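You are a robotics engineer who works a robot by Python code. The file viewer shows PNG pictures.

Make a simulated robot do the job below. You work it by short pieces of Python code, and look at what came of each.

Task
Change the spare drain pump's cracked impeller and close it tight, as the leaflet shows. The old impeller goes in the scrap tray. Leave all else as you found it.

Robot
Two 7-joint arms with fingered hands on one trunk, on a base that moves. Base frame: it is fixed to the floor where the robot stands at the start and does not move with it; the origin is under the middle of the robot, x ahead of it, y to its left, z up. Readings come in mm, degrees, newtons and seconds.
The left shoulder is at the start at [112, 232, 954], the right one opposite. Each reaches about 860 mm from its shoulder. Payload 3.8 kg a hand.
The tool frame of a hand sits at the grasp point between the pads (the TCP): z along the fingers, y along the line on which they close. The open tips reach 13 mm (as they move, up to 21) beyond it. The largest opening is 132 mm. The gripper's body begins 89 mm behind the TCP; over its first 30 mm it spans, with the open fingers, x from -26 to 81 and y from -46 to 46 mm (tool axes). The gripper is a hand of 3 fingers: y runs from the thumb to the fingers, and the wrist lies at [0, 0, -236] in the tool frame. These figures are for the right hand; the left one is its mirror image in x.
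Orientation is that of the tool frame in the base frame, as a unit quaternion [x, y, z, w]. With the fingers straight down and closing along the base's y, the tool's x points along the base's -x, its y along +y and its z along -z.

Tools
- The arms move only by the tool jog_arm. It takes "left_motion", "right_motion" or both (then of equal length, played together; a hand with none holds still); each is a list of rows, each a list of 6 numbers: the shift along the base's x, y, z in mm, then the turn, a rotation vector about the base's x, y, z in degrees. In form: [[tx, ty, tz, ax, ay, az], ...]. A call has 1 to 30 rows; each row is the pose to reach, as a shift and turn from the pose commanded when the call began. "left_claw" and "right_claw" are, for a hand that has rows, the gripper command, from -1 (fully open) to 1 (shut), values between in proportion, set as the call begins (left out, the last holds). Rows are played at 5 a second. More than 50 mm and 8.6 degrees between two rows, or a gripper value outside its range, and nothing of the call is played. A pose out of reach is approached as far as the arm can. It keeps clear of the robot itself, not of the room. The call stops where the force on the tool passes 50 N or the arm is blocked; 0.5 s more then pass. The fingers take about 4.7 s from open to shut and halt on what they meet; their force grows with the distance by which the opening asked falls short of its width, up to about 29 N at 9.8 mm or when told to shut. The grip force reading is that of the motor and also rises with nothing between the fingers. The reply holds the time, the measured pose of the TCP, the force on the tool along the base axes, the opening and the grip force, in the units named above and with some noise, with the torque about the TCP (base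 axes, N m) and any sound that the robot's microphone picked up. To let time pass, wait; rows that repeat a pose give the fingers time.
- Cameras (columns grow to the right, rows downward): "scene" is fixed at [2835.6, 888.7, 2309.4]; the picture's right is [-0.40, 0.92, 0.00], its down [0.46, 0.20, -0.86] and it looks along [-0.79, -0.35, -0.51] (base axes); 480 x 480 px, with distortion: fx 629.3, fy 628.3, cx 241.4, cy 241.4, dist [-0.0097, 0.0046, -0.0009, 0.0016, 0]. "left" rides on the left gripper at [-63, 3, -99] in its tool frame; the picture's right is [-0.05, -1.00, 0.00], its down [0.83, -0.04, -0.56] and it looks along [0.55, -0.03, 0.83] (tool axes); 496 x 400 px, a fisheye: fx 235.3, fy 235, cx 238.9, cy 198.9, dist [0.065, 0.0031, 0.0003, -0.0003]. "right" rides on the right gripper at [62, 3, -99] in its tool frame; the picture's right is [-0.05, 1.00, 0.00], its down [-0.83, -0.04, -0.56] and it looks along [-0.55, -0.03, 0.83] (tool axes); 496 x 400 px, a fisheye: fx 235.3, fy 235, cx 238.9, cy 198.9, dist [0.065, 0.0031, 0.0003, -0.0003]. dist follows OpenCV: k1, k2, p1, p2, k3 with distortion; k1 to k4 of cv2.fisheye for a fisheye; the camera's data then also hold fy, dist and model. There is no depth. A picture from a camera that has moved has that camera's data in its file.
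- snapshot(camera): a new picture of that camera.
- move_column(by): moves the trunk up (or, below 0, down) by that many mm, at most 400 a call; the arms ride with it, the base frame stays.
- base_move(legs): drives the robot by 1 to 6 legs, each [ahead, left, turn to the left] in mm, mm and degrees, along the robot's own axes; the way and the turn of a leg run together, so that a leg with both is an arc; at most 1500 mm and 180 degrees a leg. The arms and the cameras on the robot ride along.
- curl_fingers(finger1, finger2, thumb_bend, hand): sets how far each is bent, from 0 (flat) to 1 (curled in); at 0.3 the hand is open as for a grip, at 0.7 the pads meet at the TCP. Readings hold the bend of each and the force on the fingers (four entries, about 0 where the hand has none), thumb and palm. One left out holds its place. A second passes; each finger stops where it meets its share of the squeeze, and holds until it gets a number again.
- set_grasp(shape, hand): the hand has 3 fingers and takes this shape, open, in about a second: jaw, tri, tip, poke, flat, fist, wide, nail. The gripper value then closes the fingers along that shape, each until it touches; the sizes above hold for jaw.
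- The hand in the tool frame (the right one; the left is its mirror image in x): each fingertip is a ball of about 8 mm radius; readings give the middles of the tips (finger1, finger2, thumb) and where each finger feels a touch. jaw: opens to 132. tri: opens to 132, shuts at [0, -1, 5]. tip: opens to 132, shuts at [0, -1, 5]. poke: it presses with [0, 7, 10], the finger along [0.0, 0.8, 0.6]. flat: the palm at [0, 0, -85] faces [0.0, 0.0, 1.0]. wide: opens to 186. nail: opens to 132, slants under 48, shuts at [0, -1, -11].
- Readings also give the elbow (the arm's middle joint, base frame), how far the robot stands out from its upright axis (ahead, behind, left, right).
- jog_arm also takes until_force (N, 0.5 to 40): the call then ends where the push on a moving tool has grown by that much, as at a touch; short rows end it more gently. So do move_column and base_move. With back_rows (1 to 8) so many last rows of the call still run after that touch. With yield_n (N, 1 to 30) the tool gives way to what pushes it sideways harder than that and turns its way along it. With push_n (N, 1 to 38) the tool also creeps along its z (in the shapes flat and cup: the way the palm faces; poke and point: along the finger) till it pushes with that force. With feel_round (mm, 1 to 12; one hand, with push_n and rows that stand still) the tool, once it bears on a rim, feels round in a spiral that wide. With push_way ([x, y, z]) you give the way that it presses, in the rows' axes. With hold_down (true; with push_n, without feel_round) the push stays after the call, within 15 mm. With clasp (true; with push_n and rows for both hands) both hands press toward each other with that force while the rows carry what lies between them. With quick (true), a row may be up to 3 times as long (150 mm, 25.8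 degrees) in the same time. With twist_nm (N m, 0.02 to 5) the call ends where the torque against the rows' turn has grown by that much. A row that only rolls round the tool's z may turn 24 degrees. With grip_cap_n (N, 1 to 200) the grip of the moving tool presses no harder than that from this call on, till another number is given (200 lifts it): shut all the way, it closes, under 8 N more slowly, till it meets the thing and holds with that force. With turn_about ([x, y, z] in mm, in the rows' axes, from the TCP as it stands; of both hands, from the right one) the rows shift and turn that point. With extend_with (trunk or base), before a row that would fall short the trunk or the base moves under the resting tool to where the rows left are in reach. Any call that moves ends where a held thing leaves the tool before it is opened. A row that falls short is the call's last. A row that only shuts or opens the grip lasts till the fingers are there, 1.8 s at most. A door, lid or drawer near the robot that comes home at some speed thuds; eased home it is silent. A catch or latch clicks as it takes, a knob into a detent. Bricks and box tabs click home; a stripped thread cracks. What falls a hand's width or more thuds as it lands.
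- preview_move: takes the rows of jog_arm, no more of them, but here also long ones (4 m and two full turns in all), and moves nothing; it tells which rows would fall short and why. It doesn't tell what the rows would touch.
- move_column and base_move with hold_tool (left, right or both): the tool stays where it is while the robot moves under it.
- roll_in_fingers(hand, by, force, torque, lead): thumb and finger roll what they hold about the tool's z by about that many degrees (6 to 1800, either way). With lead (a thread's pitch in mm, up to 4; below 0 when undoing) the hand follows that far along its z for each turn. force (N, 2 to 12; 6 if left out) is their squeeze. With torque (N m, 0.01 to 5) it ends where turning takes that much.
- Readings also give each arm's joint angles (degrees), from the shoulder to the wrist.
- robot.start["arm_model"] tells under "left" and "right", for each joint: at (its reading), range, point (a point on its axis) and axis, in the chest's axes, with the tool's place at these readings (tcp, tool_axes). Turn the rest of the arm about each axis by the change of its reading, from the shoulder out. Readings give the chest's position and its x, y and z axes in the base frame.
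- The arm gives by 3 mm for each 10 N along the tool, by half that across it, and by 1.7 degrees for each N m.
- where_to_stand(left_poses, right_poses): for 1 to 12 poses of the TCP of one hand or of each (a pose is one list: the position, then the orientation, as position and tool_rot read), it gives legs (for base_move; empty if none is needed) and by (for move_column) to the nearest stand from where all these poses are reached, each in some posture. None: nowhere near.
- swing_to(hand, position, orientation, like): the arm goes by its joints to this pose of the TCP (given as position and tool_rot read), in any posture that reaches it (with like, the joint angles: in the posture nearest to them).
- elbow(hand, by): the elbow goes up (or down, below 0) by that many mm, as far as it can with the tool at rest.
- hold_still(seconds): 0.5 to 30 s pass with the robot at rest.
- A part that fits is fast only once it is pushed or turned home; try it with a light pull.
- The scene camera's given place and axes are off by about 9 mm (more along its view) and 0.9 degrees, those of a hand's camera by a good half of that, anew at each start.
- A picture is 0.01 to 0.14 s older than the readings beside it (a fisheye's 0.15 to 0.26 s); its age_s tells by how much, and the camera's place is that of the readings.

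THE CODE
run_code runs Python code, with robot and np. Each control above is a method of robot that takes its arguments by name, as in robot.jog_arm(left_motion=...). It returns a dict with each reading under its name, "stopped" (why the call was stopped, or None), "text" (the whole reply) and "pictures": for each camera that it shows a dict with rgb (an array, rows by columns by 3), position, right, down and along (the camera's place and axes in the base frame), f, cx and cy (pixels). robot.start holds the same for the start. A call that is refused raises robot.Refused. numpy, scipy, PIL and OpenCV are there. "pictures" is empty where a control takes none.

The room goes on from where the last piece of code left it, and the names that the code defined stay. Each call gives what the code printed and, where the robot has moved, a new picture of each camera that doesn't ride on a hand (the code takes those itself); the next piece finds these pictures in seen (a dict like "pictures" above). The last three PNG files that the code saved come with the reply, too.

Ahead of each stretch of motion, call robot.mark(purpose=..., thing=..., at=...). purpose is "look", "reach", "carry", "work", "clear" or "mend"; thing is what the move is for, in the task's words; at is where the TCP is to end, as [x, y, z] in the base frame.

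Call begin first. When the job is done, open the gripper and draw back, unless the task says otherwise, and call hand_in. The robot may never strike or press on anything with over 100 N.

Request:
begin()

```text
The code runs in /workdir/runs/start0.
clock: 0.0
left_position: [413.6, 147.8, 1019.1]
left_tool_rot: [0.001, 1.0, 0.0, 0.0]
left_contact_force: [-0.3, -0.2, 0.5]
left_wrist_torque: [-0.03, -0.02, 0.0]
left_opening: 131.9
left_finger_force: 0.0
left_shape: jaw
left_bend: [0.3, 0.3, 0.3]
left_finger forces: [0.1, 0.0, 0.0, 0.0, 0.0, 0.0]
left_fingertips: [[-11.6, 74.2, 4.8], [12.6, 74.0, 4.5], [-0.9, -74.7, 3.6]]
left_joint angles: [152.8, 69.4, -65.2, 102.6, -52.6, 115.2, -11.5]
left_elbow: [338.3, 401.3, 1111.5]
right_position: [399.4, -184.1, 1006.8]
right_tool_rot: [-0.001, 1.0, -0.001, 0.0]
right_contact_force: [0.0, 0.6, 0.5]
right_wrist_torque: [-0.02, 0.0, 0.01]
right_opening: 132.0
right_finger_force: 0.1
right_shape: jaw
right_bend: [0.3, 0.3, 0.3]
right_finger forces: [0.0, 0.0, 0.0, 0.1, 0.1, 0.0]
right_fingertips: [[12.3, 74.0, 5.1], [-12.4, 74.0, 4.8], [0.7, -75.0, 4.0]]
right_joint angles: [150.4, 76.4, -63.3, 108.6, 128.6, -115.2, -12.6]
right_elbow: [319.6, -434.3, 1095.4]
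trunk travel left (down, up): [-235.0, 246.0]
robot x, y, heading: [-2.1, -3.9, 0.0]
stands out: [501.0, 300.0, 471.0, 504.0]
chest position: [65.7, -0.1, 940.7]
chest axes: [[0.8076, 0.0, -0.5897], [0.0, 1.0, 0.0], [0.5897, 0.0, 0.8076]]
at 0 s; pictures: scene
```

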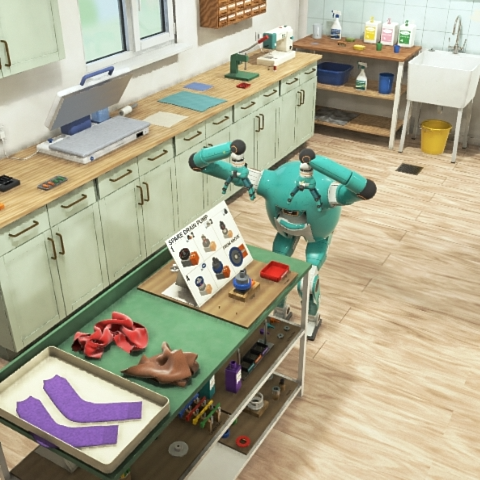

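```python
from PIL import Image
import cv2, json
print(robot.start.keys())
print(robot.start['arm_model'])
P={}
for c in ['scene','left','right']:
    r=robot.snapshot(camera=c)
    p=r['pictures'][c]; P[c]=p
    print(c,{k:v for k,v in p.items() if k!='rgb'})
im=Image.fromarray(P['scene']['rgb']).crop((130,180,330,340)).resize((1200,960),Image.LANCZOS); im.save('s.png')
Image.fromarray(P['left']['rgb']).resize((992,800),Image.LANCZOS).save('l.png')
Image.fromarray(P['right']['rgb']).resize((992,800),Image.LANCZOS).save('r.png')
```

```text
dict_keys(['stopped', 'text', 'clock', 'left_position', 'left_tool_rot', 'left_contact_force', 'left_wrist_torque', 'left_opening', 'left_finger_force', 'left_shape', 'left_bend', 'left_finger forces', 'left_fingertips', 'left_joint angles', 'left_elbow', 'right_position', 'right_tool_rot', 'right_contact_force', 'right_wrist_torque', 'right_opening', 'right_finger_force', 'right_shape', 'right_bend', 'right_finger forces', 'right_fingertips', 'right_joint angles', 'right_elbow', 'trunk travel left (down, up)', 'robot x, y, heading', 'stands out', 'chest position', 'chest axes', 'pictures', 'arm_model'])
{'left': {'at': [152.77, 69.45, -65.18, 102.55, -52.64, 115.16, -11.52], 'range': [[-66.0, 170.0], [-23.0, 147.0], [-147.0, 147.0], [2.0, 144.0], [-164.0, 164.0], [-115.0, 115.0], [-172.0, 172.0]], 'point': [[20.0, 173.9, 0.0], [29.3, 231.5, 36.8], [56.4, 289.0, 109.7], [118.3, 400.3, 298.4], [116.1, 328.0, 367.1], [94.9, 148.5, 458.2], [127.4, 148.5, 413.7]], 'axis': [[0.0, -0.9553, -0.2955], [-0.8892, -0.1352, 0.4371], [-0.2801, -0.5946, -0.7537], [0.9589, -0.21, -0.1907], [0.1047, 0.8868, -0.4501], [0.7914, 0.1998, 0.5777], [-0.5896, 0.0001, 0.8077]], 'slides': [False, False, False, False, False, False, False], 'tcp': [234.3, 148.5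, 267.3], 'tool_axes': [[-0.8077, 0.0, -0.5896], [0.0, 1.0, -0.0001], [0.5896, -0.0001, -0.8077]]}, 'right': {'at': [150.37, 76.45, -63.34, 108.6, 128.57, -115.17, -12.65], 'range': [[-66.0, 170.0], [-23.0, 147.0], [-147.0, 147.0], [2.0, 144.0], [-164.0, 164.0], [-115.0, 115.0], [-172.0, 172.0]], 'point': [[20.0, -173.9, 0.0], [30.1, -231.6, 36.4], [54.5, -298.4, 102.0], [111.3, -433.3, 276.3], [109.7, -362.0, 346.0], [91.4, -183.4, 439.2], [123.8, -183.3, 394.8]], 'axis': [[0.0, -0.9553, 0.2955], [0.8692, -0.1461, -0.4724], [0.2528, -0.6898, 0.6785], [-0.9675, -0.1876, 0.1697], [-0.0903, 0.8828, 0.4609], [0.7879, -0.2197, 0.5752], [0.5897, 0.0003, -0.8076]], 'slides': [False, False, False, False, False, False, False], 'tcp': [230.8, -183.3, 248.4], 'tool_axes': [[-0.8076, 0.0008, -0.5897], [0.0005, 1.0, 0.0007], [0.5897, 0.0003, -0.8076]]}}
scene {'position': array([2835.6,  888.7, 2309.4]), 'right': array([-0.4034,  0.915 ,  0.    ]), 'down': array([ 0.4642,  0.2046, -0.8618]), 'along': array([-0.7885, -0.3477, -0.5073]), 'f': 629.3, 'cx': 241.4, 'cy': 241.4, 'fy': 628.3, 'dist': array([-0.0097,  0.0046, -0.0009,  0.0016,  0.    ]), 'model': 'radial', 'age_s': 0.047}
left {'position': array([ 475.4,  151.6, 1118.8]), 'right': array([ 5.310e-02, -9.985e-01, -1.000e-04]), 'down': array([-0.83  , -0.0442,  0.556 ]), 'along': array([-0.5553, -0.0294, -0.8311]), 'f': 235.3, 'cx': 238.9, 'cy': 198.9, 'fy': 235.0, 'dist': array([ 0.065 ,  0.0031,  0.0003, -0.0003]), 'model': 'fisheye', 'age_s': 0.201}
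right {'position': array([ 337. , -179.2, 1105.6]), 'right': array([5.300e-02, 9.986e-01, 8.000e-04]), 'down': array([ 0.8302, -0.0445,  0.5557]), 'along': array([ 0.555 , -0.0287, -0.8314]), 'f': 235.3, 'cx': 238.9, 'cy': 198.9, 'fy': 235.0, 'dist': array([ 0.065 ,  0.0031,  0.0003, -0.0003]), 'model': 'fisheye', 'age_s': 0.174}
at 0 s; pictures: s.png, l.png, r.png
```

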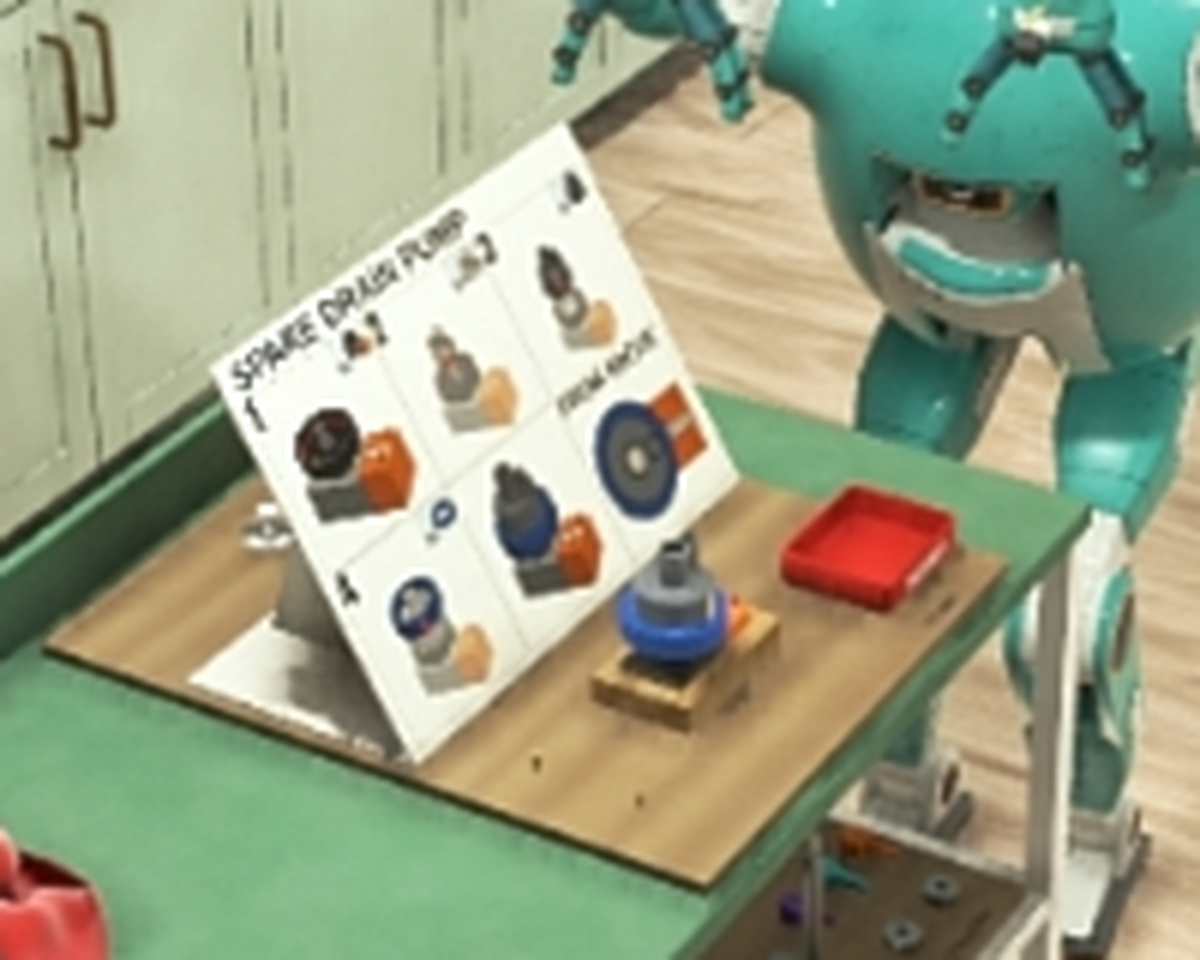

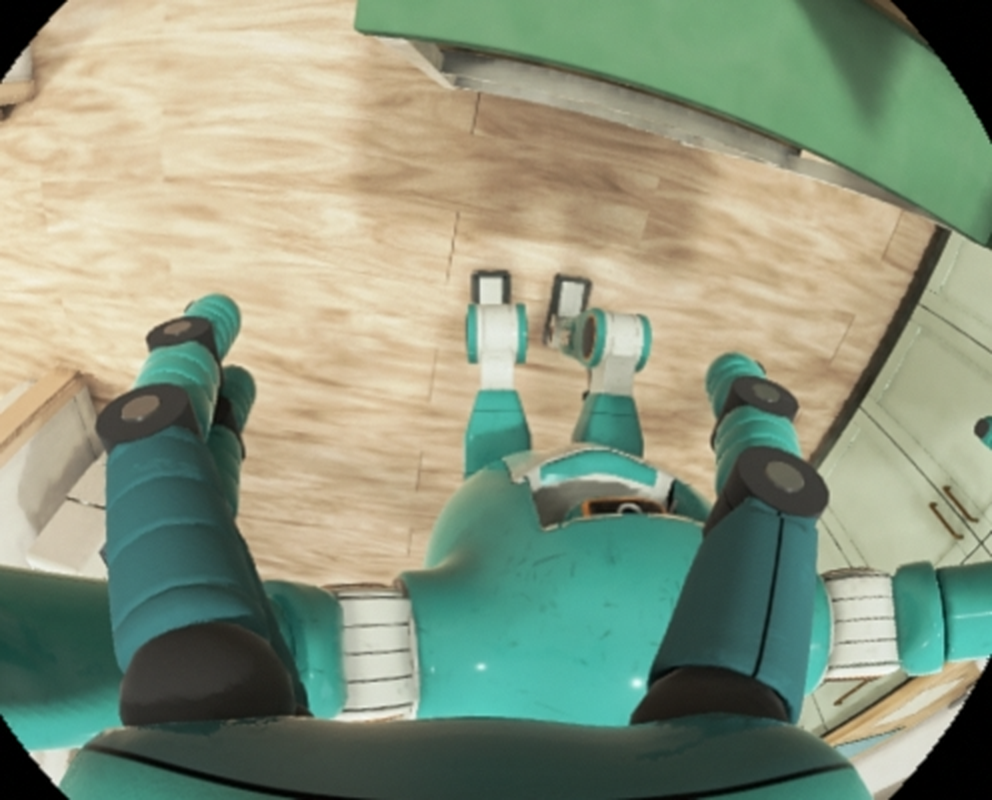

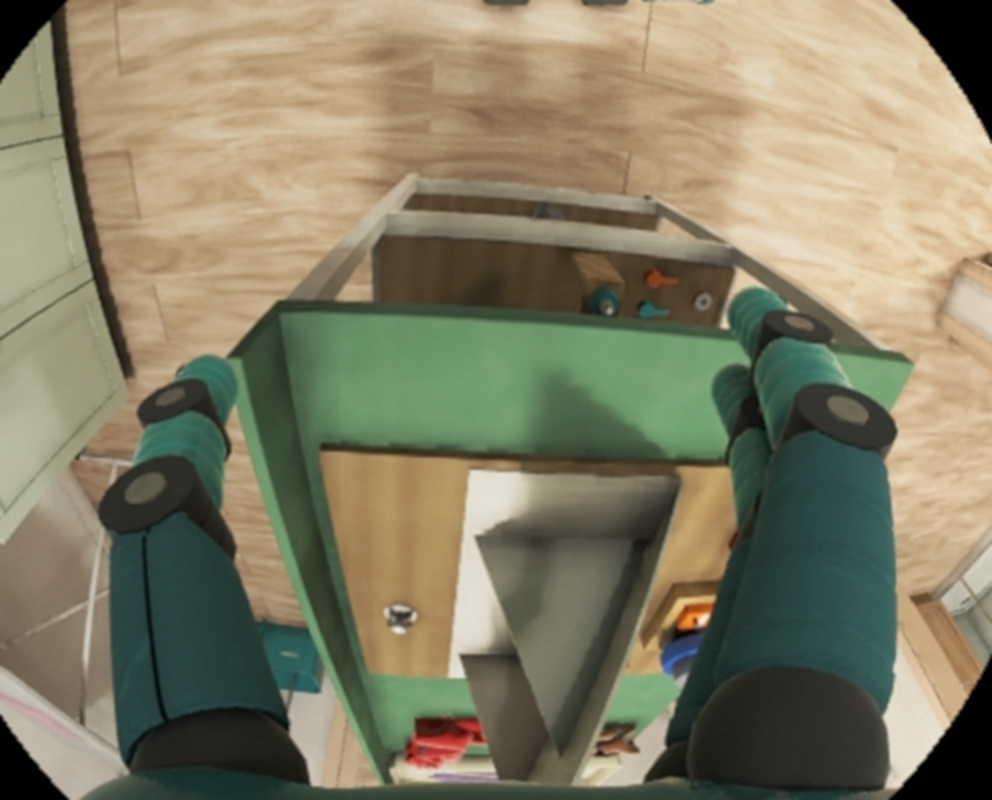

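```python
from scipy.spatial.transform import Rotation as Rot
def ray(p,u,v):
    K=np.array([[p['f'],0,p['cx']],[0,p['fy'],p['cy']],[0,0,1.]])
    pt=np.array([[[u,v]]],float)
    if p['model']=='fisheye': n=cv2.fisheye.undistortPoints(pt,K,np.array(p['dist'],float))[0,0]
    else: n=cv2.undistortPoints(pt,K,np.array(p['dist'],float))[0,0]
    d=n[0]*p['right']+n[1]*p['down']+p['along']
    return np.array(p['position'],float), d/np.linalg.norm(d)
def onz(p,u,v,z):
    o,d=ray(p,u,v); return o+d*(z-o[2])/d[2]
def proj(p,X):
    X=np.atleast_2d(np.array(X,float))-p['position']
    c=np.stack([X@p['right'],X@p['down'],X@p['along']],1)
    if p['model']=='fisheye':
        r=np.hypot(c[:,0],c[:,1])+1e-12; th=np.arctan2(r,c[:,2]); k=p['dist']
        td=th*(1+k[0]*th**2+k[1]*th**4+k[2]*th**6+k[3]*th**8)
        return np.stack([p['f']*td*c[:,0]/r+p['cx'],p['fy']*td*c[:,1]/r+p['cy']],1)
    K=np.array([[p['f'],0,p['cx']],[0,p['fy'],p['cy']],[0,0,1.]])
    return cv2.projectPoints(c,np.zeros(3),np.zeros(3),K,np.array(p['dist'],float))[0][:,0]
def tri(obs):
    A=np.zeros((3,3));b=np.zeros(3);R=[]
    for p,u,v in obs:
        o,d=ray(p,u,v);M=np.eye(3)-np.outer(d,d);A+=M;b+=M@o;R.append((o,M))
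    X=np.linalg.solve(A,b)
    return X.round(1),[round(float(np.linalg.norm(M@(X-o))),1) for o,M in R]
def crop(p,box,s,name):
    im=Image.fromarray(p['rgb']).crop(box); im.resize((int(im.width*s),int(im.height*s)),Image.BICUBIC).save(name)
S=lambda x,y:(P['scene'],130+x/6-.5+.5/6,180+y/6-.5+.5/6)
Rr=lambda x,y:(P['right'],x/2-.25,y/2-.25)
Ll=lambda x,y:(P['left'],x/2-.25,y/2-.25)
print('imp',tri([S(266,530),Rr(399,618)]))
print('bench corner',tri([S(1090,512),Rr(913,362),Ll(355,28)]))
print('board far corner',tri([S(45,648),Rr(368,673)]))
print('leaf base corner',tri([S(190,682),Rr(449,677)]))
print('leaf top near',tri([S(565,122),Rr(680,478)]))
for n,xy in dict(boardFL=(705,882),boardNL=(1008,562),leafBN=(740,480),leafBF=(415,762),pumpbase1=(592,700),pumpbase2=(690,730),pumpbase3=(780,640),tray=(868,560),bench=(1090,512),dot1=(537,765),dot2=(640,800)).items():
    print(n,[onz(*S(*xy),z).round() for z in (750,780)])
```

```text
imp (array([ 845.6, -305.8,  815.9]), [5.2, 5.2])
bench corner (array([529.9, 226.6, 793.4]), [12.7, 9.4, 4.6])
board far corner (array([1028.4, -384.1,  808.2]), [1.2, 1.2])
leaf base corner (array([1030.3, -263.2,  812.8]), [4.6, 4.6])
leaf top near (array([ 462.1, -179.1, 1005.2]), [62.3, 62.3])
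boardFL [array([1014.,  110.,  750.]), array([1049.,  125.,  780.])]
boardNL [array([569., 165., 750.]), array([612., 179., 780.])]
leafBN [array([543., -64., 750.]), array([587., -45., 780.])]
leafBF [array([ 973., -127.,  750.]), array([1008., -107.,  780.])]
pumpbase1 [array([856., -45., 750.]), array([894., -27., 780.])]
pumpbase2 [array([861.,  33., 750.]), array([899.,  49., 780.])]
pumpbase3 [array([733.,  48., 750.]), array([773.,  64., 780.])]
tray [array([608.,  68., 750.]), array([651.,  84., 780.])]
bench [array([478., 199., 750.]), array([523., 213., 780.])]
dot1 [array([942., -48., 750.]), array([978., -30., 780.])]
dot2 [array([949.,  34., 750.]), array([986.,  50., 780.])]
at 0 s; pictures: none, as the robot has not moved
```

```python
def snap(c,n=6):
    acc=[];pos=[]
    for i in range(n):
        p=robot.snapshot(camera=c)['pictures'][c]; acc.append(p['rgb'].astype(float)); pos.append([p[k] for k in ('position','right','down','along')])
    p=dict(p); p['rgb']=np.clip(np.mean(acc,0)+.5,0,255).astype(np.uint8)
    m=np.mean(pos,0)
    for k,v in zip(('position','right','down','along'),m): p[k]=v
    return p
P['scene']=snap('scene',12); P['right']=snap('right',8)
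crop(P['scene'],(160,195,300,315),8,'s.png')
crop(P['right'],(150,210,390,400),5,'r.png')
for n,xy in dict(boardFL=(705,882),boardNL=(1008,562),leafBN=(740,480),leafBF=(415,762),pumpbase1=(592,700),pumpbase2=(690,730),pumpbase3=(780,640),tray=(868,560),bench=(1090,512),dot1=(537,765),dot2=(640,800)).items():
    print(n,[onz(*S(*xy),z).round() for z in (808,)])
print(robot.snapshot(camera='scene')['text'])
```

```text
boardFL [array([1082.,  139.,  808.])]
boardNL [array([653., 192., 808.])]
leafBN [array([628., -28., 808.])]
leafBF [array([1042.,  -89.,  808.])]
pumpbase1 [array([930., -11., 808.])]
pumpbase2 [array([935.,  64., 808.])]
pumpbase3 [array([811.,  79., 808.])]
tray [array([691.,  99., 808.])]
bench [array([565., 225., 808.])]
dot1 [array([1012.,  -13.,  808.])]
dot2 [array([1020.,   66.,  808.])]
taken
at 0 s; pictures: s.png, r.png
```

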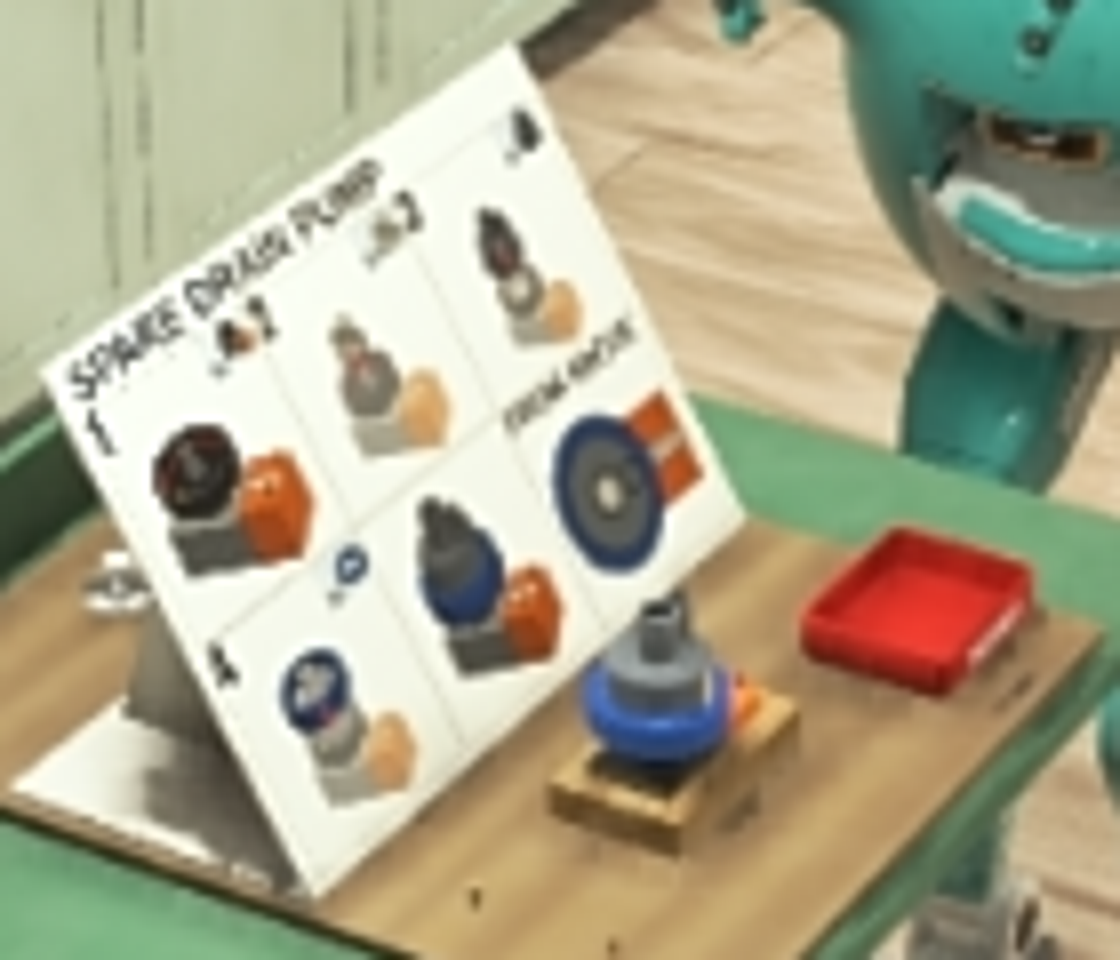

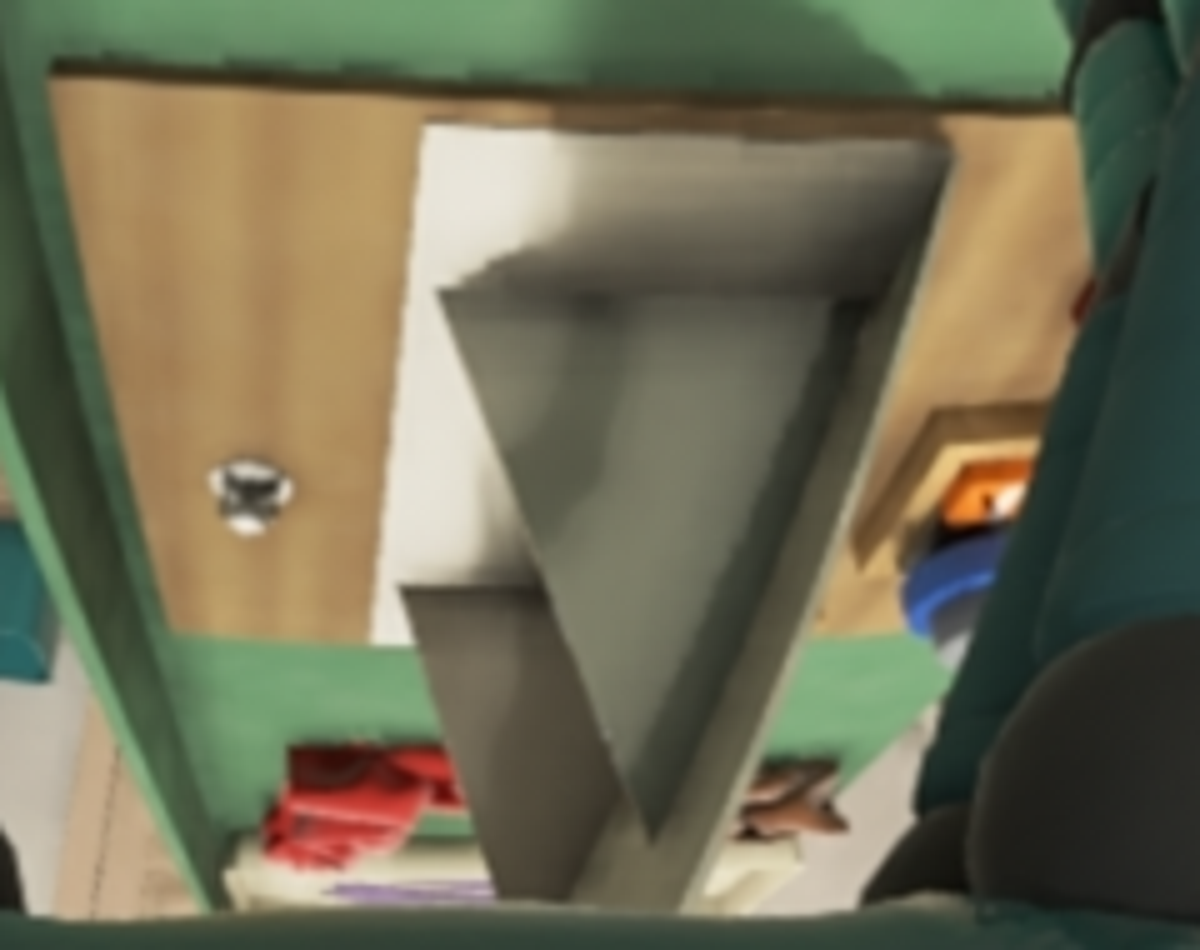

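```python
print('chestcam',tri([S(962,195),Ll(628,508)]))
print('belly plate',tri([S(960,272),Ll(592,462)]))
print('left toe',tri([S(1075,955),Ll(490,275)]))
for z in (760,780,800,820,850): print('silh',onz(*Ll(590,443),z).round(), onz(*Ll(470,480),z).round(), onz(*Ll(660,470),z).round())
print('bench edge',[onz(*Ll(*q),800).round() for q in [(355,28),(600,72),(800,145),(985,240)]])
print('bench edge R',[onz(*Rr(*q),800).round() for q in [(280,312),(500,316),(700,331),(913,362)]])
print('board R',[onz(*Rr(*q),808).round() for q in [(321,449),(720,466),(368,673),(469,470),(680,478),(449,677)]])
a=np.array([628,-28,808.]);b=np.array([1042,-89,808.]);e=(b-a)/np.linalg.norm(b-a)
for q,c in (((565,122),a),((213,370),b)):
    o,d=ray(*S(*q)); print('top',(o+d*((c-o)@e)/(d@e)).round())
def Q(yaw,tilt=None):
    R=Rot.from_euler('z',yaw,degrees=True)*Rot.from_quat([0,1,0,0])
    return R
print(robot.where_to_stand(left_poses=[[895,25,900,*Q(83).as_quat()],[1000,80,830,*Q(83).as_quat()],[690,100,850,*Q(83).as_quat()],[895,25,1000,*Q(83).as_quat()]],right_poses=[[845,-306,820,*Q(-7).as_quat()],[895,25,950,*Q(0).as_quat()]])['text'])
print(robot.where_to_stand(left_poses=[[895,25,900,*Q(83).as_quat()],[690,100,850,*Q(83).as_quat()],[895,25,980,*Q(83).as_quat()]],right_poses=[[845,-306,820,*Q(-7).as_quat()],[895,25,950,*Q(0).as_quat()]])['text'])
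```

```text
chestcam (array([151.3, -18.8, 816.3]), [7.8, 7.8])
belly plate (array([151.2,  -6.4, 744.5]), [17.8, 17.8])
left toe (array([ 95.6, 102.4,  -2. ]), [0.2, 0.2])
silh [188.  25. 760.] [132. 142. 760.] [153. -61. 760.]
silh [204.  32. 780.] [151. 143. 780.] [171. -50. 780.]
silh [220.  39. 800.] [170. 143. 800.] [189. -38. 800.]
silh [236.  46. 820.] [190. 144. 820.] [207. -26. 820.]
silh [260.  57. 850.] [218. 144. 850.] [234.  -8. 850.]
bench edge [array([530., 230., 800.]), array([510.,  78., 800.]), array([490., -75., 800.]), array([ 465., -322.,  800.])]
bench edge R [array([ 457., -331.,  800.]), array([ 472., -171.,  800.]), array([489., -19., 800.]), array([521., 228., 800.])]
board R [array([ 580., -326.,  808.]), array([623.,  29., 808.]), array([1027., -383.,  808.]), array([ 609., -201.,  808.]), array([634.,  -9., 808.]), array([1036., -260.,  808.])]
top [ 606. -179. 1066.]
top [1020. -237. 1065.]
legs: None
by: None
legs: None
by: None
at 0 s; pictures: scene
```

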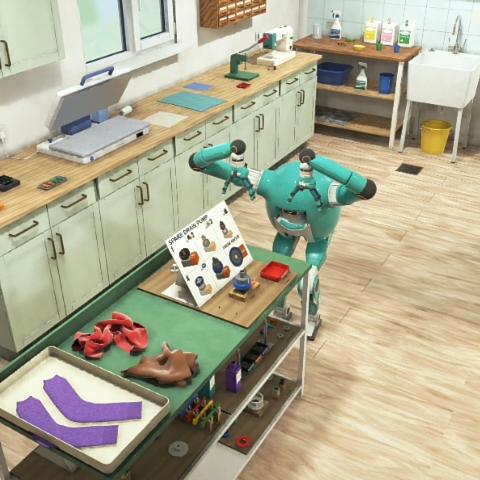

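```python
print(proj(P['right'],[[606,-179,1066],[620,-95,937],[634,-9,808],[612,-140,1005]])*2)
def ws(**k):
    r=robot.where_to_stand(**k); return r['legs'],r['by']
for yaw in (-97,-52,-7,38,83,173):
    print(yaw,'R imp',ws(right_poses=[[845,-306,820,*Q(yaw).as_quat()]]),'L pump',ws(left_poses=[[895,25,900,*Q(yaw).as_quat()]]),'R pump',ws(right_poses=[[895,25,900,*Q(yaw).as_quat()]]))
for x in (550,600,650,700,750,800):
    print(x,ws(right_poses=[[x,-306,820,*Q(0).as_quat()]]))
```

```text
[[507.25610936 808.35171657]
 [623.72079006 600.33212767]
 [679.73767574 477.85586296]
 [572.14751592 697.58860115]]
-97 R imp ([[150.0, -75.0, 0.0], [0.0, 0.0, 30.0]], 0.0) L pump ([[150.0, 0.0, 0.0], [0.0, 0.0, -60.0]], 100.0) R pump ([[225.0, 225.0, 0.0], [0.0, 0.0, 30.0]], 0.0)
-52 R imp ([[150.0, -75.0, 0.0], [0.0, 0.0, 30.0]], 0.0) L pump ([[150.0, 0.0, 0.0], [0.0, 0.0, -60.0]], 100.0) R pump ([[225.0, 225.0, 0.0], [0.0, 0.0, 30.0]], 0.0)
-7 R imp ([[150.0, -75.0, 0.0], [0.0, 0.0, 30.0]], 0.0) L pump ([[150.0, 0.0, 0.0], [0.0, 0.0, -60.0]], 100.0) R pump ([[225.0, 225.0, 0.0], [0.0, 0.0, 30.0]], 0.0)
38 R imp ([[150.0, -75.0, 0.0], [0.0, 0.0, 30.0]], 0.0) L pump ([[150.0, 0.0, 0.0], [0.0, 0.0, -60.0]], 100.0) R pump ([[225.0, 225.0, 0.0], [0.0, 0.0, 30.0]], 0.0)
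83 R imp ([[150.0, -75.0, 0.0], [0.0, 0.0, 30.0]], 0.0) L pump ([[150.0, 0.0, 0.0], [0.0, 0.0, -60.0]], 100.0) R pump ([[225.0, 225.0, 0.0], [0.0, 0.0, 30.0]], 0.0)
173 R imp ([[150.0, -75.0, 0.0], [0.0, 0.0, 30.0]], 0.0) L pump ([[150.0, 0.0, 0.0], [0.0, 0.0, -60.0]], 100.0) R pump ([[225.0, 225.0, 0.0], [0.0, 0.0, 30.0]], 0.0)
550 ([], 0.0)
600 ([], 0.0)
650 ([[75.0, 0.0, 0.0]], 0.0)
700 ([[150.0, 0.0, 0.0]], 0.0)
750 ([[150.0, -75.0, 0.0]], 0.0)
800 ([[150.0, -75.0, 0.0], [0.0, 0.0, 15.0]], 0.0)
at 0 s; pictures: scene
```

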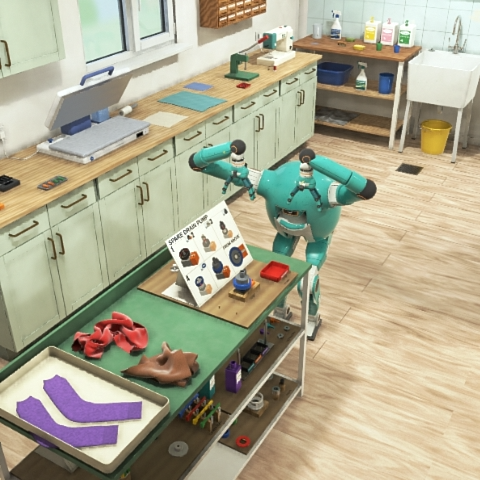

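```python
for x in (620,660,690,710):
    print(x,robot.preview_move(right_motion=[[x-399,-20,820-1007,0,0,0]])['text'])
print('cabinet',[onz(*Rr(*q),0).round() for q in [(70,100),(130,370)]])
print('lip',[onz(*Rr(*q),800).round() for q in [(282,315),(310,480),(362,680)]])
print('lip top',[[onz(*Rr(*q),z).round() for q in [(228,355),(242,362),(320,620)]] for z in (860,880,900)])
print('struts',[onz(*Rr(*q),810).round() for q in [(476,535),(460,655)]])
```

```text
620 every row is in reach
right fingertips at the last pose, as now bent (base frame): [[609.0, -129.0, 814.0], [633.0, -129.0, 814.0], [620.0, -278.0, 815.0]]
660 every row is in reach
right fingertips at the last pose, as now bent (base frame): [[649.0, -129.0, 814.0], [673.0, -129.0, 814.0], [660.0, -278.0, 815.0]]
690 every row is in reach
right fingertips at the last pose, as now bent (base frame): [[679.0, -129.0, 814.0], [703.0, -129.0, 814.0], [690.0, -278.0, 815.0]]
710 every row is in reach
right fingertips at the last pose, as now bent (base frame): [[699.0, -129.0, 814.0], [723.0, -129.0, 814.0], [710.0, -278.0, 815.0]]
cabinet [array([  103., -1210.,     0.]), array([  908., -1314.,     0.])]
lip [array([ 460., -330.,  800.]), array([ 624., -351.,  800.]), array([1076., -405.,  800.])]
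lip top [[array([ 459., -345.,  860.]), array([ 465., -337.,  860.]), array([ 774., -370.,  860.])], [array([ 449., -332.,  880.]), array([ 455., -324.,  880.]), array([ 738., -354.,  880.])], [array([ 439., -318.,  900.]), array([ 444., -311.,  900.]), array([ 703., -339.,  900.])]]
struts [array([ 693., -200.,  810.]), array([ 954., -237.,  810.])]
at 0 s; pictures: scene
```

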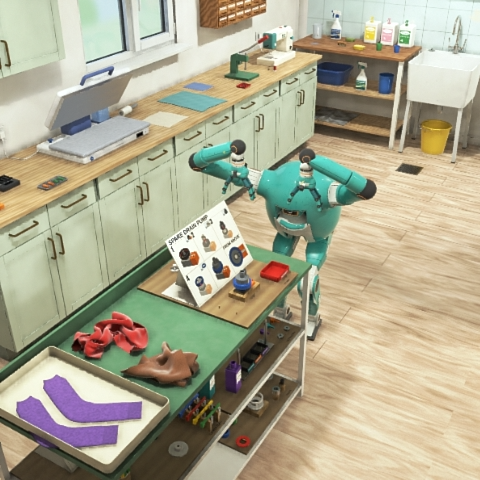

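```python
robot.mark(purpose='reach',thing='new impeller',at=[845,-306,825])
r=robot.base_move(legs=[[190,-145,0]]); print(r['text'])
last=r
P['r1']=snap('right'); P['l1']=snap('left',2)
crop(P['r1'],(0,0,496,400),2,'r.png')
u,v=proj(P['r1'],[845,-306,815])[0].astype(int); print(u,v)
crop(P['r1'],(u-40,v-40,u+40,v+40),10,'r2.png')
```

```text
clock: 2.2
left_position: [598.2, 7.1, 1019.3]
left_tool_rot: [0.0, 1.0, 0.0, 0.0]
left_contact_force: [-0.6, -0.2, 0.2]
left_wrist_torque: [-0.04, 0.01, 0.03]
left_opening: 131.9
left_finger_force: 0.0
left_shape: jaw
left_bend: [0.3, 0.3, 0.3]
left_finger forces: [0.0, 0.1, 0.1, 0.1, 0.1, 0.1]
left_fingertips: [[-11.6, 74.2, 4.8], [12.6, 74.0, 4.5], [-0.9, -74.7, 3.6]]
left_joint angles: [152.8, 69.4, -65.2, 102.6, -52.6, 115.2, -11.5]
left_elbow: [524.3, 259.5, 1115.0]
right_position: [586.8, -323.9, 1005.5]
right_tool_rot: [-0.001, 1.0, -0.001, 0.0]
right_contact_force: [0.3, 0.6, -0.4]
right_wrist_torque: [-0.01, -0.01, 0.01]
right_opening: 132.0
right_finger_force: 0.0
right_shape: jaw
right_bend: [0.3, 0.3, 0.3]
right_finger forces: [0.0, 0.0, 0.0, 0.0, 0.0, 0.0]
right_fingertips: [[12.3, 74.0, 5.1], [-12.4, 74.0, 4.8], [0.7, -75.0, 4.0]]
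right_joint angles: [150.4, 76.5, -63.3, 108.6, 128.6, -115.2, -12.6]
right_elbow: [506.7, -575.1, 1099.4]
trunk travel left (down, up): [-235.0, 246.0]
robot x, y, heading: [183.9, -140.9, -0.2]
stands out: [501.0, 299.0, 471.0, 504.0]
chest position: [253.2, -140.9, 941.6]
chest axes: [[0.8075, 0.0015, -0.5899], [-0.0016, 1.0, 0.0002], [0.5899, 0.0008, 0.8075]]
255 256
at 2 s; pictures: scene, r.png, r2.png
```

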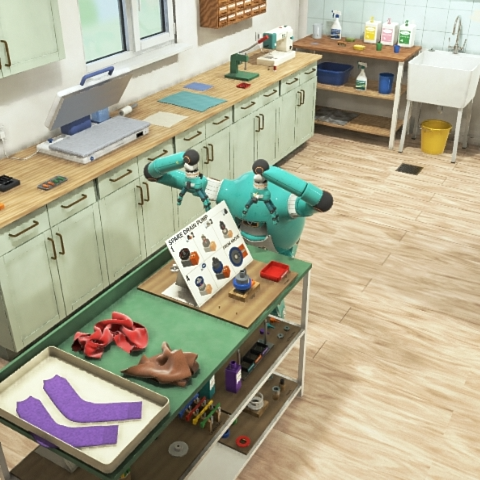

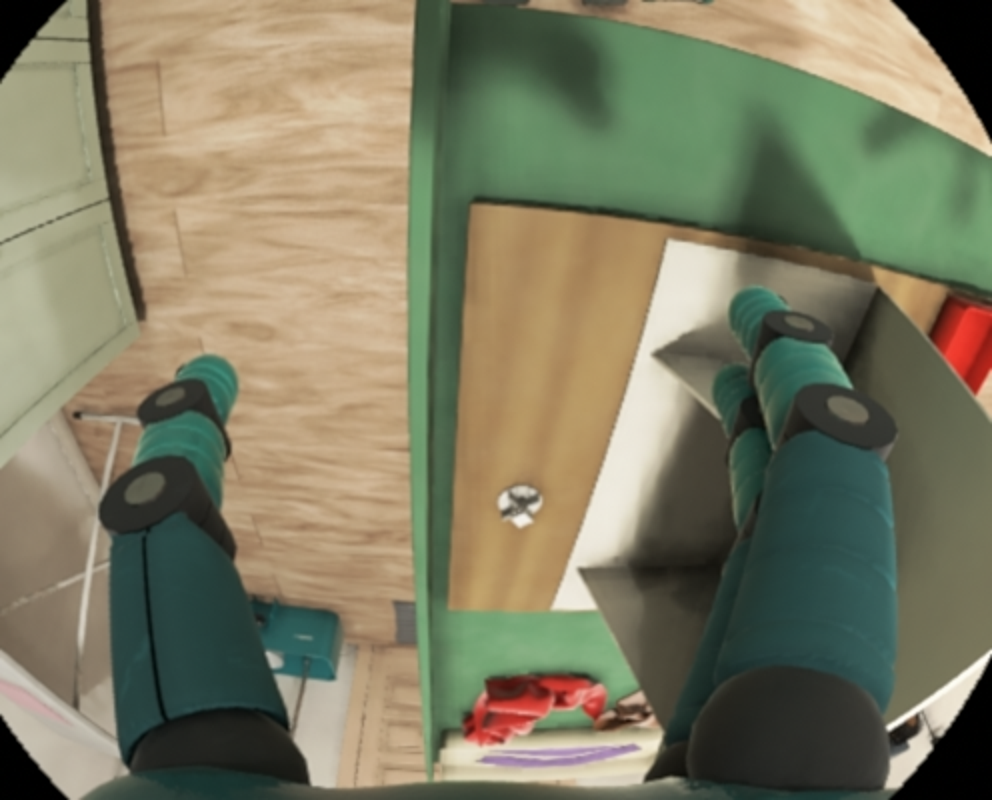

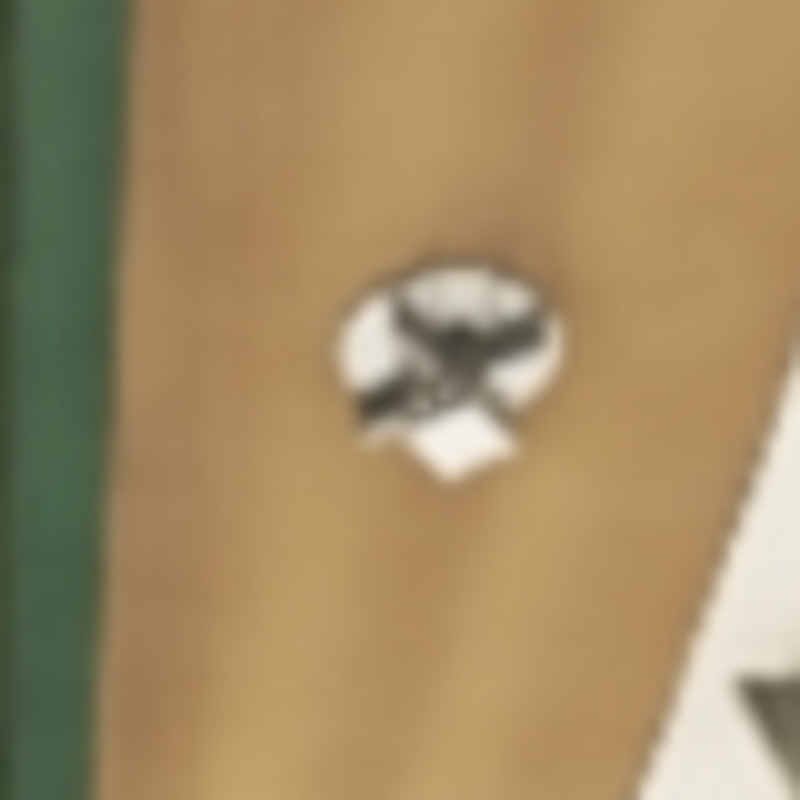

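```python
def C(p,box,s): return lambda x,y:(p,box[0]+(x+.5)/s-.5,box[1]+(y+.5)/s-.5)
c1=C(P['r1'],(215,216),10); c0=C(P['right'],(150,210),5); f1=C(P['r1'],(0,0),2)
print('disc',tri([c1(452,352),c0(250,487)]),'top',tri([c1(462,447),c0(246,523)]))
print('board corner',tri([f1(472,203),c0(50,76)]),tri([f1(449,610),c0(171,633)]),tri([f1(668,239),c0(424,124)]),tri([f1(551,609),c0(371,643)]))
print([onz(*c1(*q),812).round(1) for q in [(338,352),(566,352),(452,265)]])
for i in range(4):
    r=robot.snapshot(camera='right'); print(r['pictures']['right']['position'],r['pictures']['right']['along'],list(r.keys()))
print('lip top',[[onz(*f1(*q),z).round() for q in [(410,200),(430,200),(412,500),(422,500)]] for z in (870,)])
```

```text
disc (array([ 830.8, -298.5,  815.7]), [1.1, 1.1]) top (array([ 834.9, -298.6,  833.6]), [0.2, 0.2])
board corner (array([ 578.1, -326.3,  811.3]), [1.0, 1.0]) (array([1012.9, -379. ,  813.4]), [0.7, 0.7]) (array([ 602.3, -201.1,  813.5]), [0.8, 0.8]) (array([1020.7, -260.2,  813.1]), [1.2, 1.2])
[array([ 832.2, -319.4,  812. ]), array([ 834.9, -278.5,  812. ]), array([ 811.7, -299.1,  812. ])]
[ 525.1 -320.9 1104.6] [ 0.5546 -0.0274 -0.8316] ['stopped', 'text', 'taken', 'pictures']
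[ 525.1 -320.9 1104.6] [ 0.5546 -0.0274 -0.8316] ['stopped', 'text', 'taken', 'pictures']
[ 525.1 -320.9 1104.6] [ 0.5546 -0.0274 -0.8316] ['stopped', 'text', 'taken', 'pictures']
[ 525.1 -320.9 1104.6] [ 0.5546 -0.0274 -0.8316] ['stopped', 'text', 'taken', 'pictures']
lip top [[array([ 563., -356.,  870.]), array([ 564., -346.,  870.]), array([ 767., -380.,  870.]), array([ 767., -373.,  870.])]]
at 2 s; pictures: none, as the robot has not moved
```

```python
def pose(h,r=None):
    r=r or last
    return np.array(r[h+'_position'],float),Rot.from_quat(r[h+'_tool_rot'])
def show(r,h):
    R=Rot.from_quat(r[h+'_tool_rot']); M=R.as_matrix()
    yaw=np.degrees(np.arctan2(-M[1,0],-M[0,0]))
    print(h,'t',r['clock'],'pos',r[h+'_position'],'yaw %.1f'%yaw,'z',M[:,2].round(3),'F',r[h+'_contact_force'],'T',r[h+'_wrist_torque'],'open',r[h+'_opening'],'grip',r[h+'_finger_force'],'ff',r[h+'_finger forces'],'tips',r[h+'_fingertips'],'J',r[h+'_joint angles'],'elb',r[h+'_elbow'],'stopped:',r['stopped'])
    known=('clock','left_','right_','trunk travel','robot x','stands out','chest ')
    for l in r['text'].split('\n'):
        if not l.startswith(known) or 'mean' in l or 'touch' in l: print('   >',l)
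def rows_to(h,wps,step=30,astep=7,ease=True,n=None):
    p0,R0=pose(h); pts=[(p0,R0)]
    for p,R in wps: pts.append((np.array(p,float),R if R is not None else pts[-1][1]))
    L=[max(np.linalg.norm(b[0]-a[0])/step,np.degrees((b[1]*a[1].inv()).magnitude())/astep,1e-6) for a,b in zip(pts,pts[1:])]
    T=sum(L); N=n or max(1,int(np.ceil(T*(1.15 if ease else 1)))); cum=np.r_[0,np.cumsum(L)]
    rows=[]
    for i in range(1,N+1):
        s=i/N
        if ease: s=s-0.15*np.sin(2*np.pi*s)/(2*np.pi)
        t=s*T; k=min(np.searchsorted(cum,t,side='right')-1,len(L)-1); f=(t-cum[k])/L[k]
        a,b=pts[k],pts[k+1]
        p=a[0]+f*(b[0]-a[0]); R=Rot.from_rotvec(f*(b[1]*a[1].inv()).as_rotvec())*a[1]
        rows.append([*map(float,p-p0),*map(float,(R*R0.inv()).as_rotvec(degrees=True))])
    return rows
def claw(w): return float(np.clip(1-2*w/132,-1,1))
def jog(h,rows,w=None,**k):
    global last
    a={h+'_motion':[list(map(float,x)) for x in rows]}
    if w is not None: a[h+'_claw']=claw(w)
    last=robot.jog_arm(**a,**k); show(last,h); return last
def go(h,wps,w=None,step=30,astep=7,n=None,ease=True,**k):
    return jog(h,rows_to(h,wps,step,astep,ease,n),w,**k)
def prev(h,wps,**k):
    print(robot.preview_move(**{h+'_motion':rows_to(h,wps,**k)})['text'])
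def view(p,X,half,s,name):
    u,v=proj(p,X)[0].round().astype(int); box=(u-half,v-half,u+half,v+half); crop(p,box,s,name); return C(p,box,s)
wp=[([740,-312,960],Q(0)),([825,-299,885],Q(0))]
prev('right',wp)
go('right',wp,w=64,step=28)
P['r2']=snap('right'); crop(P['r2'],(0,0,496,400),2,'r.png'); c2=view(P['r2'],[833,-299,822],50,9,'r2.png')
```

```text
every row is in reach
right fingertips at the last pose, as now bent (base frame): [[813.0, -225.0, 881.0], [837.0, -225.0, 881.0], [825.0, -374.0, 881.0]]
right t 5.0 pos [824.6, -299.0, 884.5] yaw 0.1 z [-0.002 -0.002 -1.   ] F [0.1, 0.1, -0.2] T [-0.01, 0.0, 0.0] open 63.0 grip 0.0 ff [0.0, 0.0, 0.0, 0.1, 0.1, 0.0] tips [[12.6, 40.3, 5.0], [-11.8, 39.8, 4.7], [-0.7, -41.2, 3.4]] J [140.0, 54.1, -81.8, 64.4, 104.9, -101.7, -47.8] elb [586.8, -472.9, 1053.4] stopped: None
   > right joints allow a turn about the tool's z of: [220.0, -120.0]
at 5 s; pictures: scene, r.png, r2.png
```

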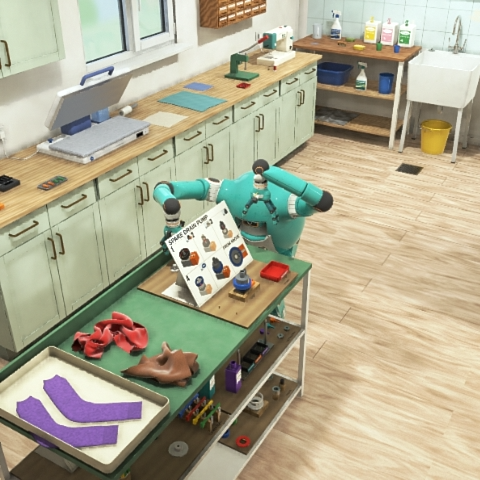

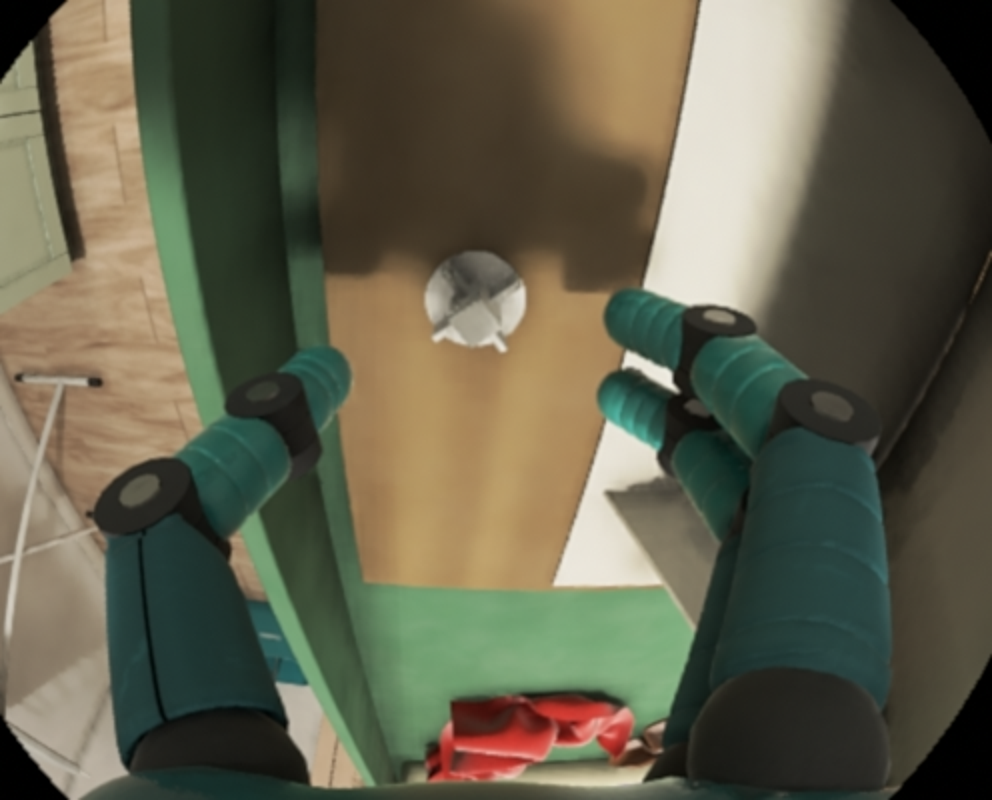

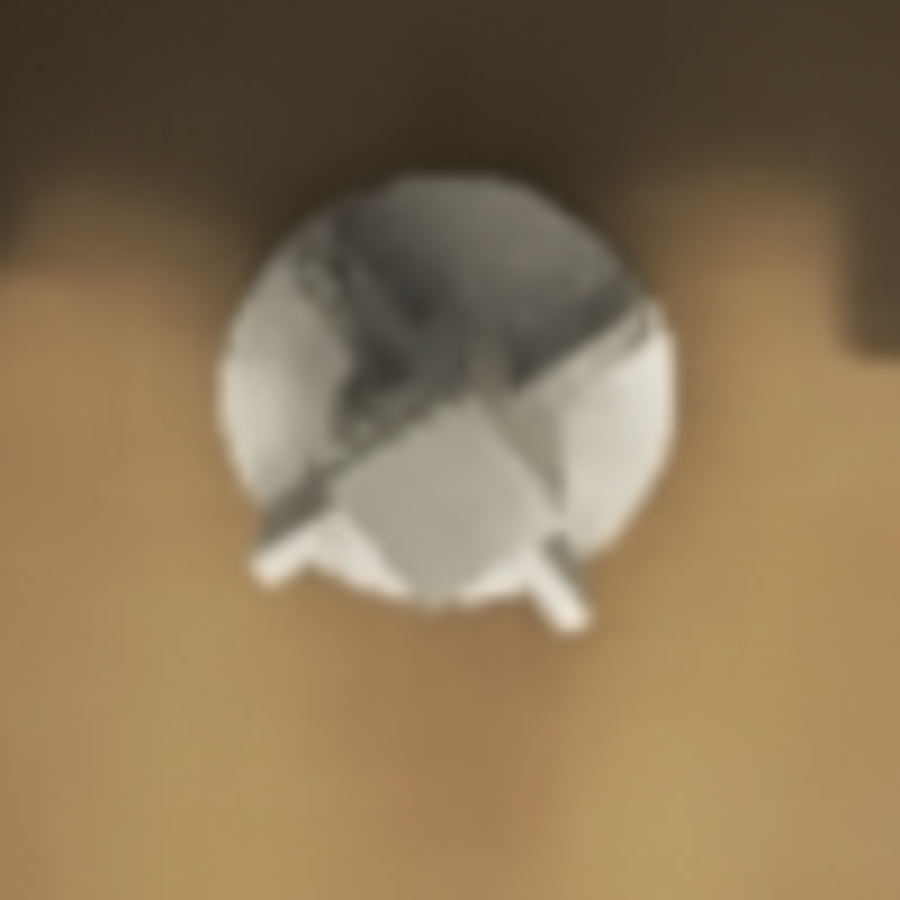

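```python
from PIL import ImageDraw
def overlay(p,X,half,s,name,lines=[],pts=[],gamma=1.0):
    u,v=proj(p,X)[0].round().astype(int); box=(u-half,v-half,u+half,v+half)
    a=(255*(p['rgb']/255.)**gamma).astype(np.uint8)
    im=Image.fromarray(a).crop(box).resize((2*half*s,2*half*s),Image.BICUBIC); d=ImageDraw.Draw(im)
    T=lambda Y:[((a-box[0]+.5)*s-.5,(b-box[1]+.5)*s-.5) for a,b in proj(p,Y)]
    for L in lines: d.line(T(L),fill=(255,0,255),width=1)
    for q in pts:
        x,y=T(q)[0]; d.ellipse((x-3,y-3,x+3,y+3),outline=(255,0,0))
    im.save(name); return C(p,box,s)
def circ(c,r,n=48): 
    t=np.linspace(0,2*np.pi,n); return np.array(c)+np.stack([r*np.cos(t),r*np.sin(t),0*t],1)
def ball(p,c,r=8):
    d=c-p['position']; d/=np.linalg.norm(d); a=np.cross(d,[0.3,0.5,1]); a/=np.linalg.norm(a); b=np.cross(d,a)
    t=np.linspace(0,2*np.pi,40)[:,None]; return c+r*(np.cos(t)*a+np.sin(t)*b)
def tips(h,r=None):
    r=r or last; p,R=pose(h,r); return p+R.apply(np.array(r[h+'_fingertips']))
overlay(P['r2'],pose('right')[0],110,5,'r.png',lines=[ball(P['r2'],t) for t in tips('right')])
print('top',tri([c2(441,500),c1(462,447),c0(246,523)]))
print('top far corner',tri([c2(412,612),c1(453,485)]),'right corner',tri([c2(558,515),c1(520,447)]))
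print('disc',tri([c2(448,390),c1(452,352),c0(250,487)]))
print('vane L',tri([c2(260,574),c1(366,438)]))
for z in (835,838,841,844): print(z,[onz(*c2(*q),z).round(1) for q in [(470,392),(558,515),(412,612),(328,485),(441,500)]])
for z in (812,815): print('disc',z,[onz(*c2(*q),z).round(1) for q in [(219,390),(677,390),(448,173),(448,607)]])
for z in (822,825,828): print('vanes',z,[onz(*c2(*q),z).round(1) for q in [(258,575),(577,630),(645,318),(315,250)]])
```

```text
top (array([ 831.4, -298.9,  835.8]), [1.4, 0.5, 1.3])
top far corner (array([ 838.1, -301.7,  839.6]), [1.1, 1.1]) right corner (array([ 831.8, -290.2,  837. ]), [1.1, 1.1])
disc (array([ 829.6, -298.8,  816.4]), [0.8, 0.7, 1.5])
vane L (array([ 841.6, -315.5,  824.7]), [0.5, 0.5])
835 [array([ 822.4, -297.5,  835. ]), array([ 832.9, -291.2,  835. ]), array([ 840.7, -303. ,  835. ]), array([ 829.4, -308.7,  835. ]), array([ 831.1, -300.2,  835. ])]
838 [array([ 821.2, -297.5,  838. ]), array([ 831.5, -291.3,  838. ]), array([ 839.2, -302.8,  838. ]), array([ 828.1, -308.4,  838. ]), array([ 829.8, -300.1,  838. ])]
841 [array([ 820. , -297.4,  841. ]), array([ 830.1, -291.4,  841. ]), array([ 837.6, -302.7,  841. ]), array([ 826.8, -308.2,  841. ]), array([ 828.4, -300. ,  841. ])]
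844 [array([ 818.8, -297.4,  844. ]), array([ 828.7, -291.5,  844. ]), array([ 836.1, -302.5,  844. ]), array([ 825.4, -307.9,  844. ]), array([ 827.1, -299.9,  844. ])]
disc 812 [array([ 830. , -319.5,  812. ]), array([ 832., -280.,  812.]), array([ 811.8, -298.7,  812. ]), array([ 852.3, -300.9,  812. ])]
disc 815 [array([ 828.8, -319.1,  815. ]), array([ 830.8, -280.2,  815. ]), array([ 810.9, -298.6,  815. ]), array([ 850.7, -300.8,  815. ])]
vanes 822 [array([ 843.1, -316.6,  822. ]), array([ 849.9, -289.6,  822. ]), array([ 821.7, -283.4,  822. ]), array([ 814.7, -309.3,  822. ])]
vanes 825 [array([ 841.7, -316.2,  825. ]), array([ 848.3, -289.7,  825. ]), array([ 820.7, -283.6,  825. ]), array([ 813.8, -309. ,  825. ])]
vanes 828 [array([ 840.2, -315.8,  828. ]), array([ 846.7, -289.8,  828. ]), array([ 819.6, -283.8,  828. ]), array([ 812.8, -308.8,  828. ])]
at 5 s; pictures: r.png
```

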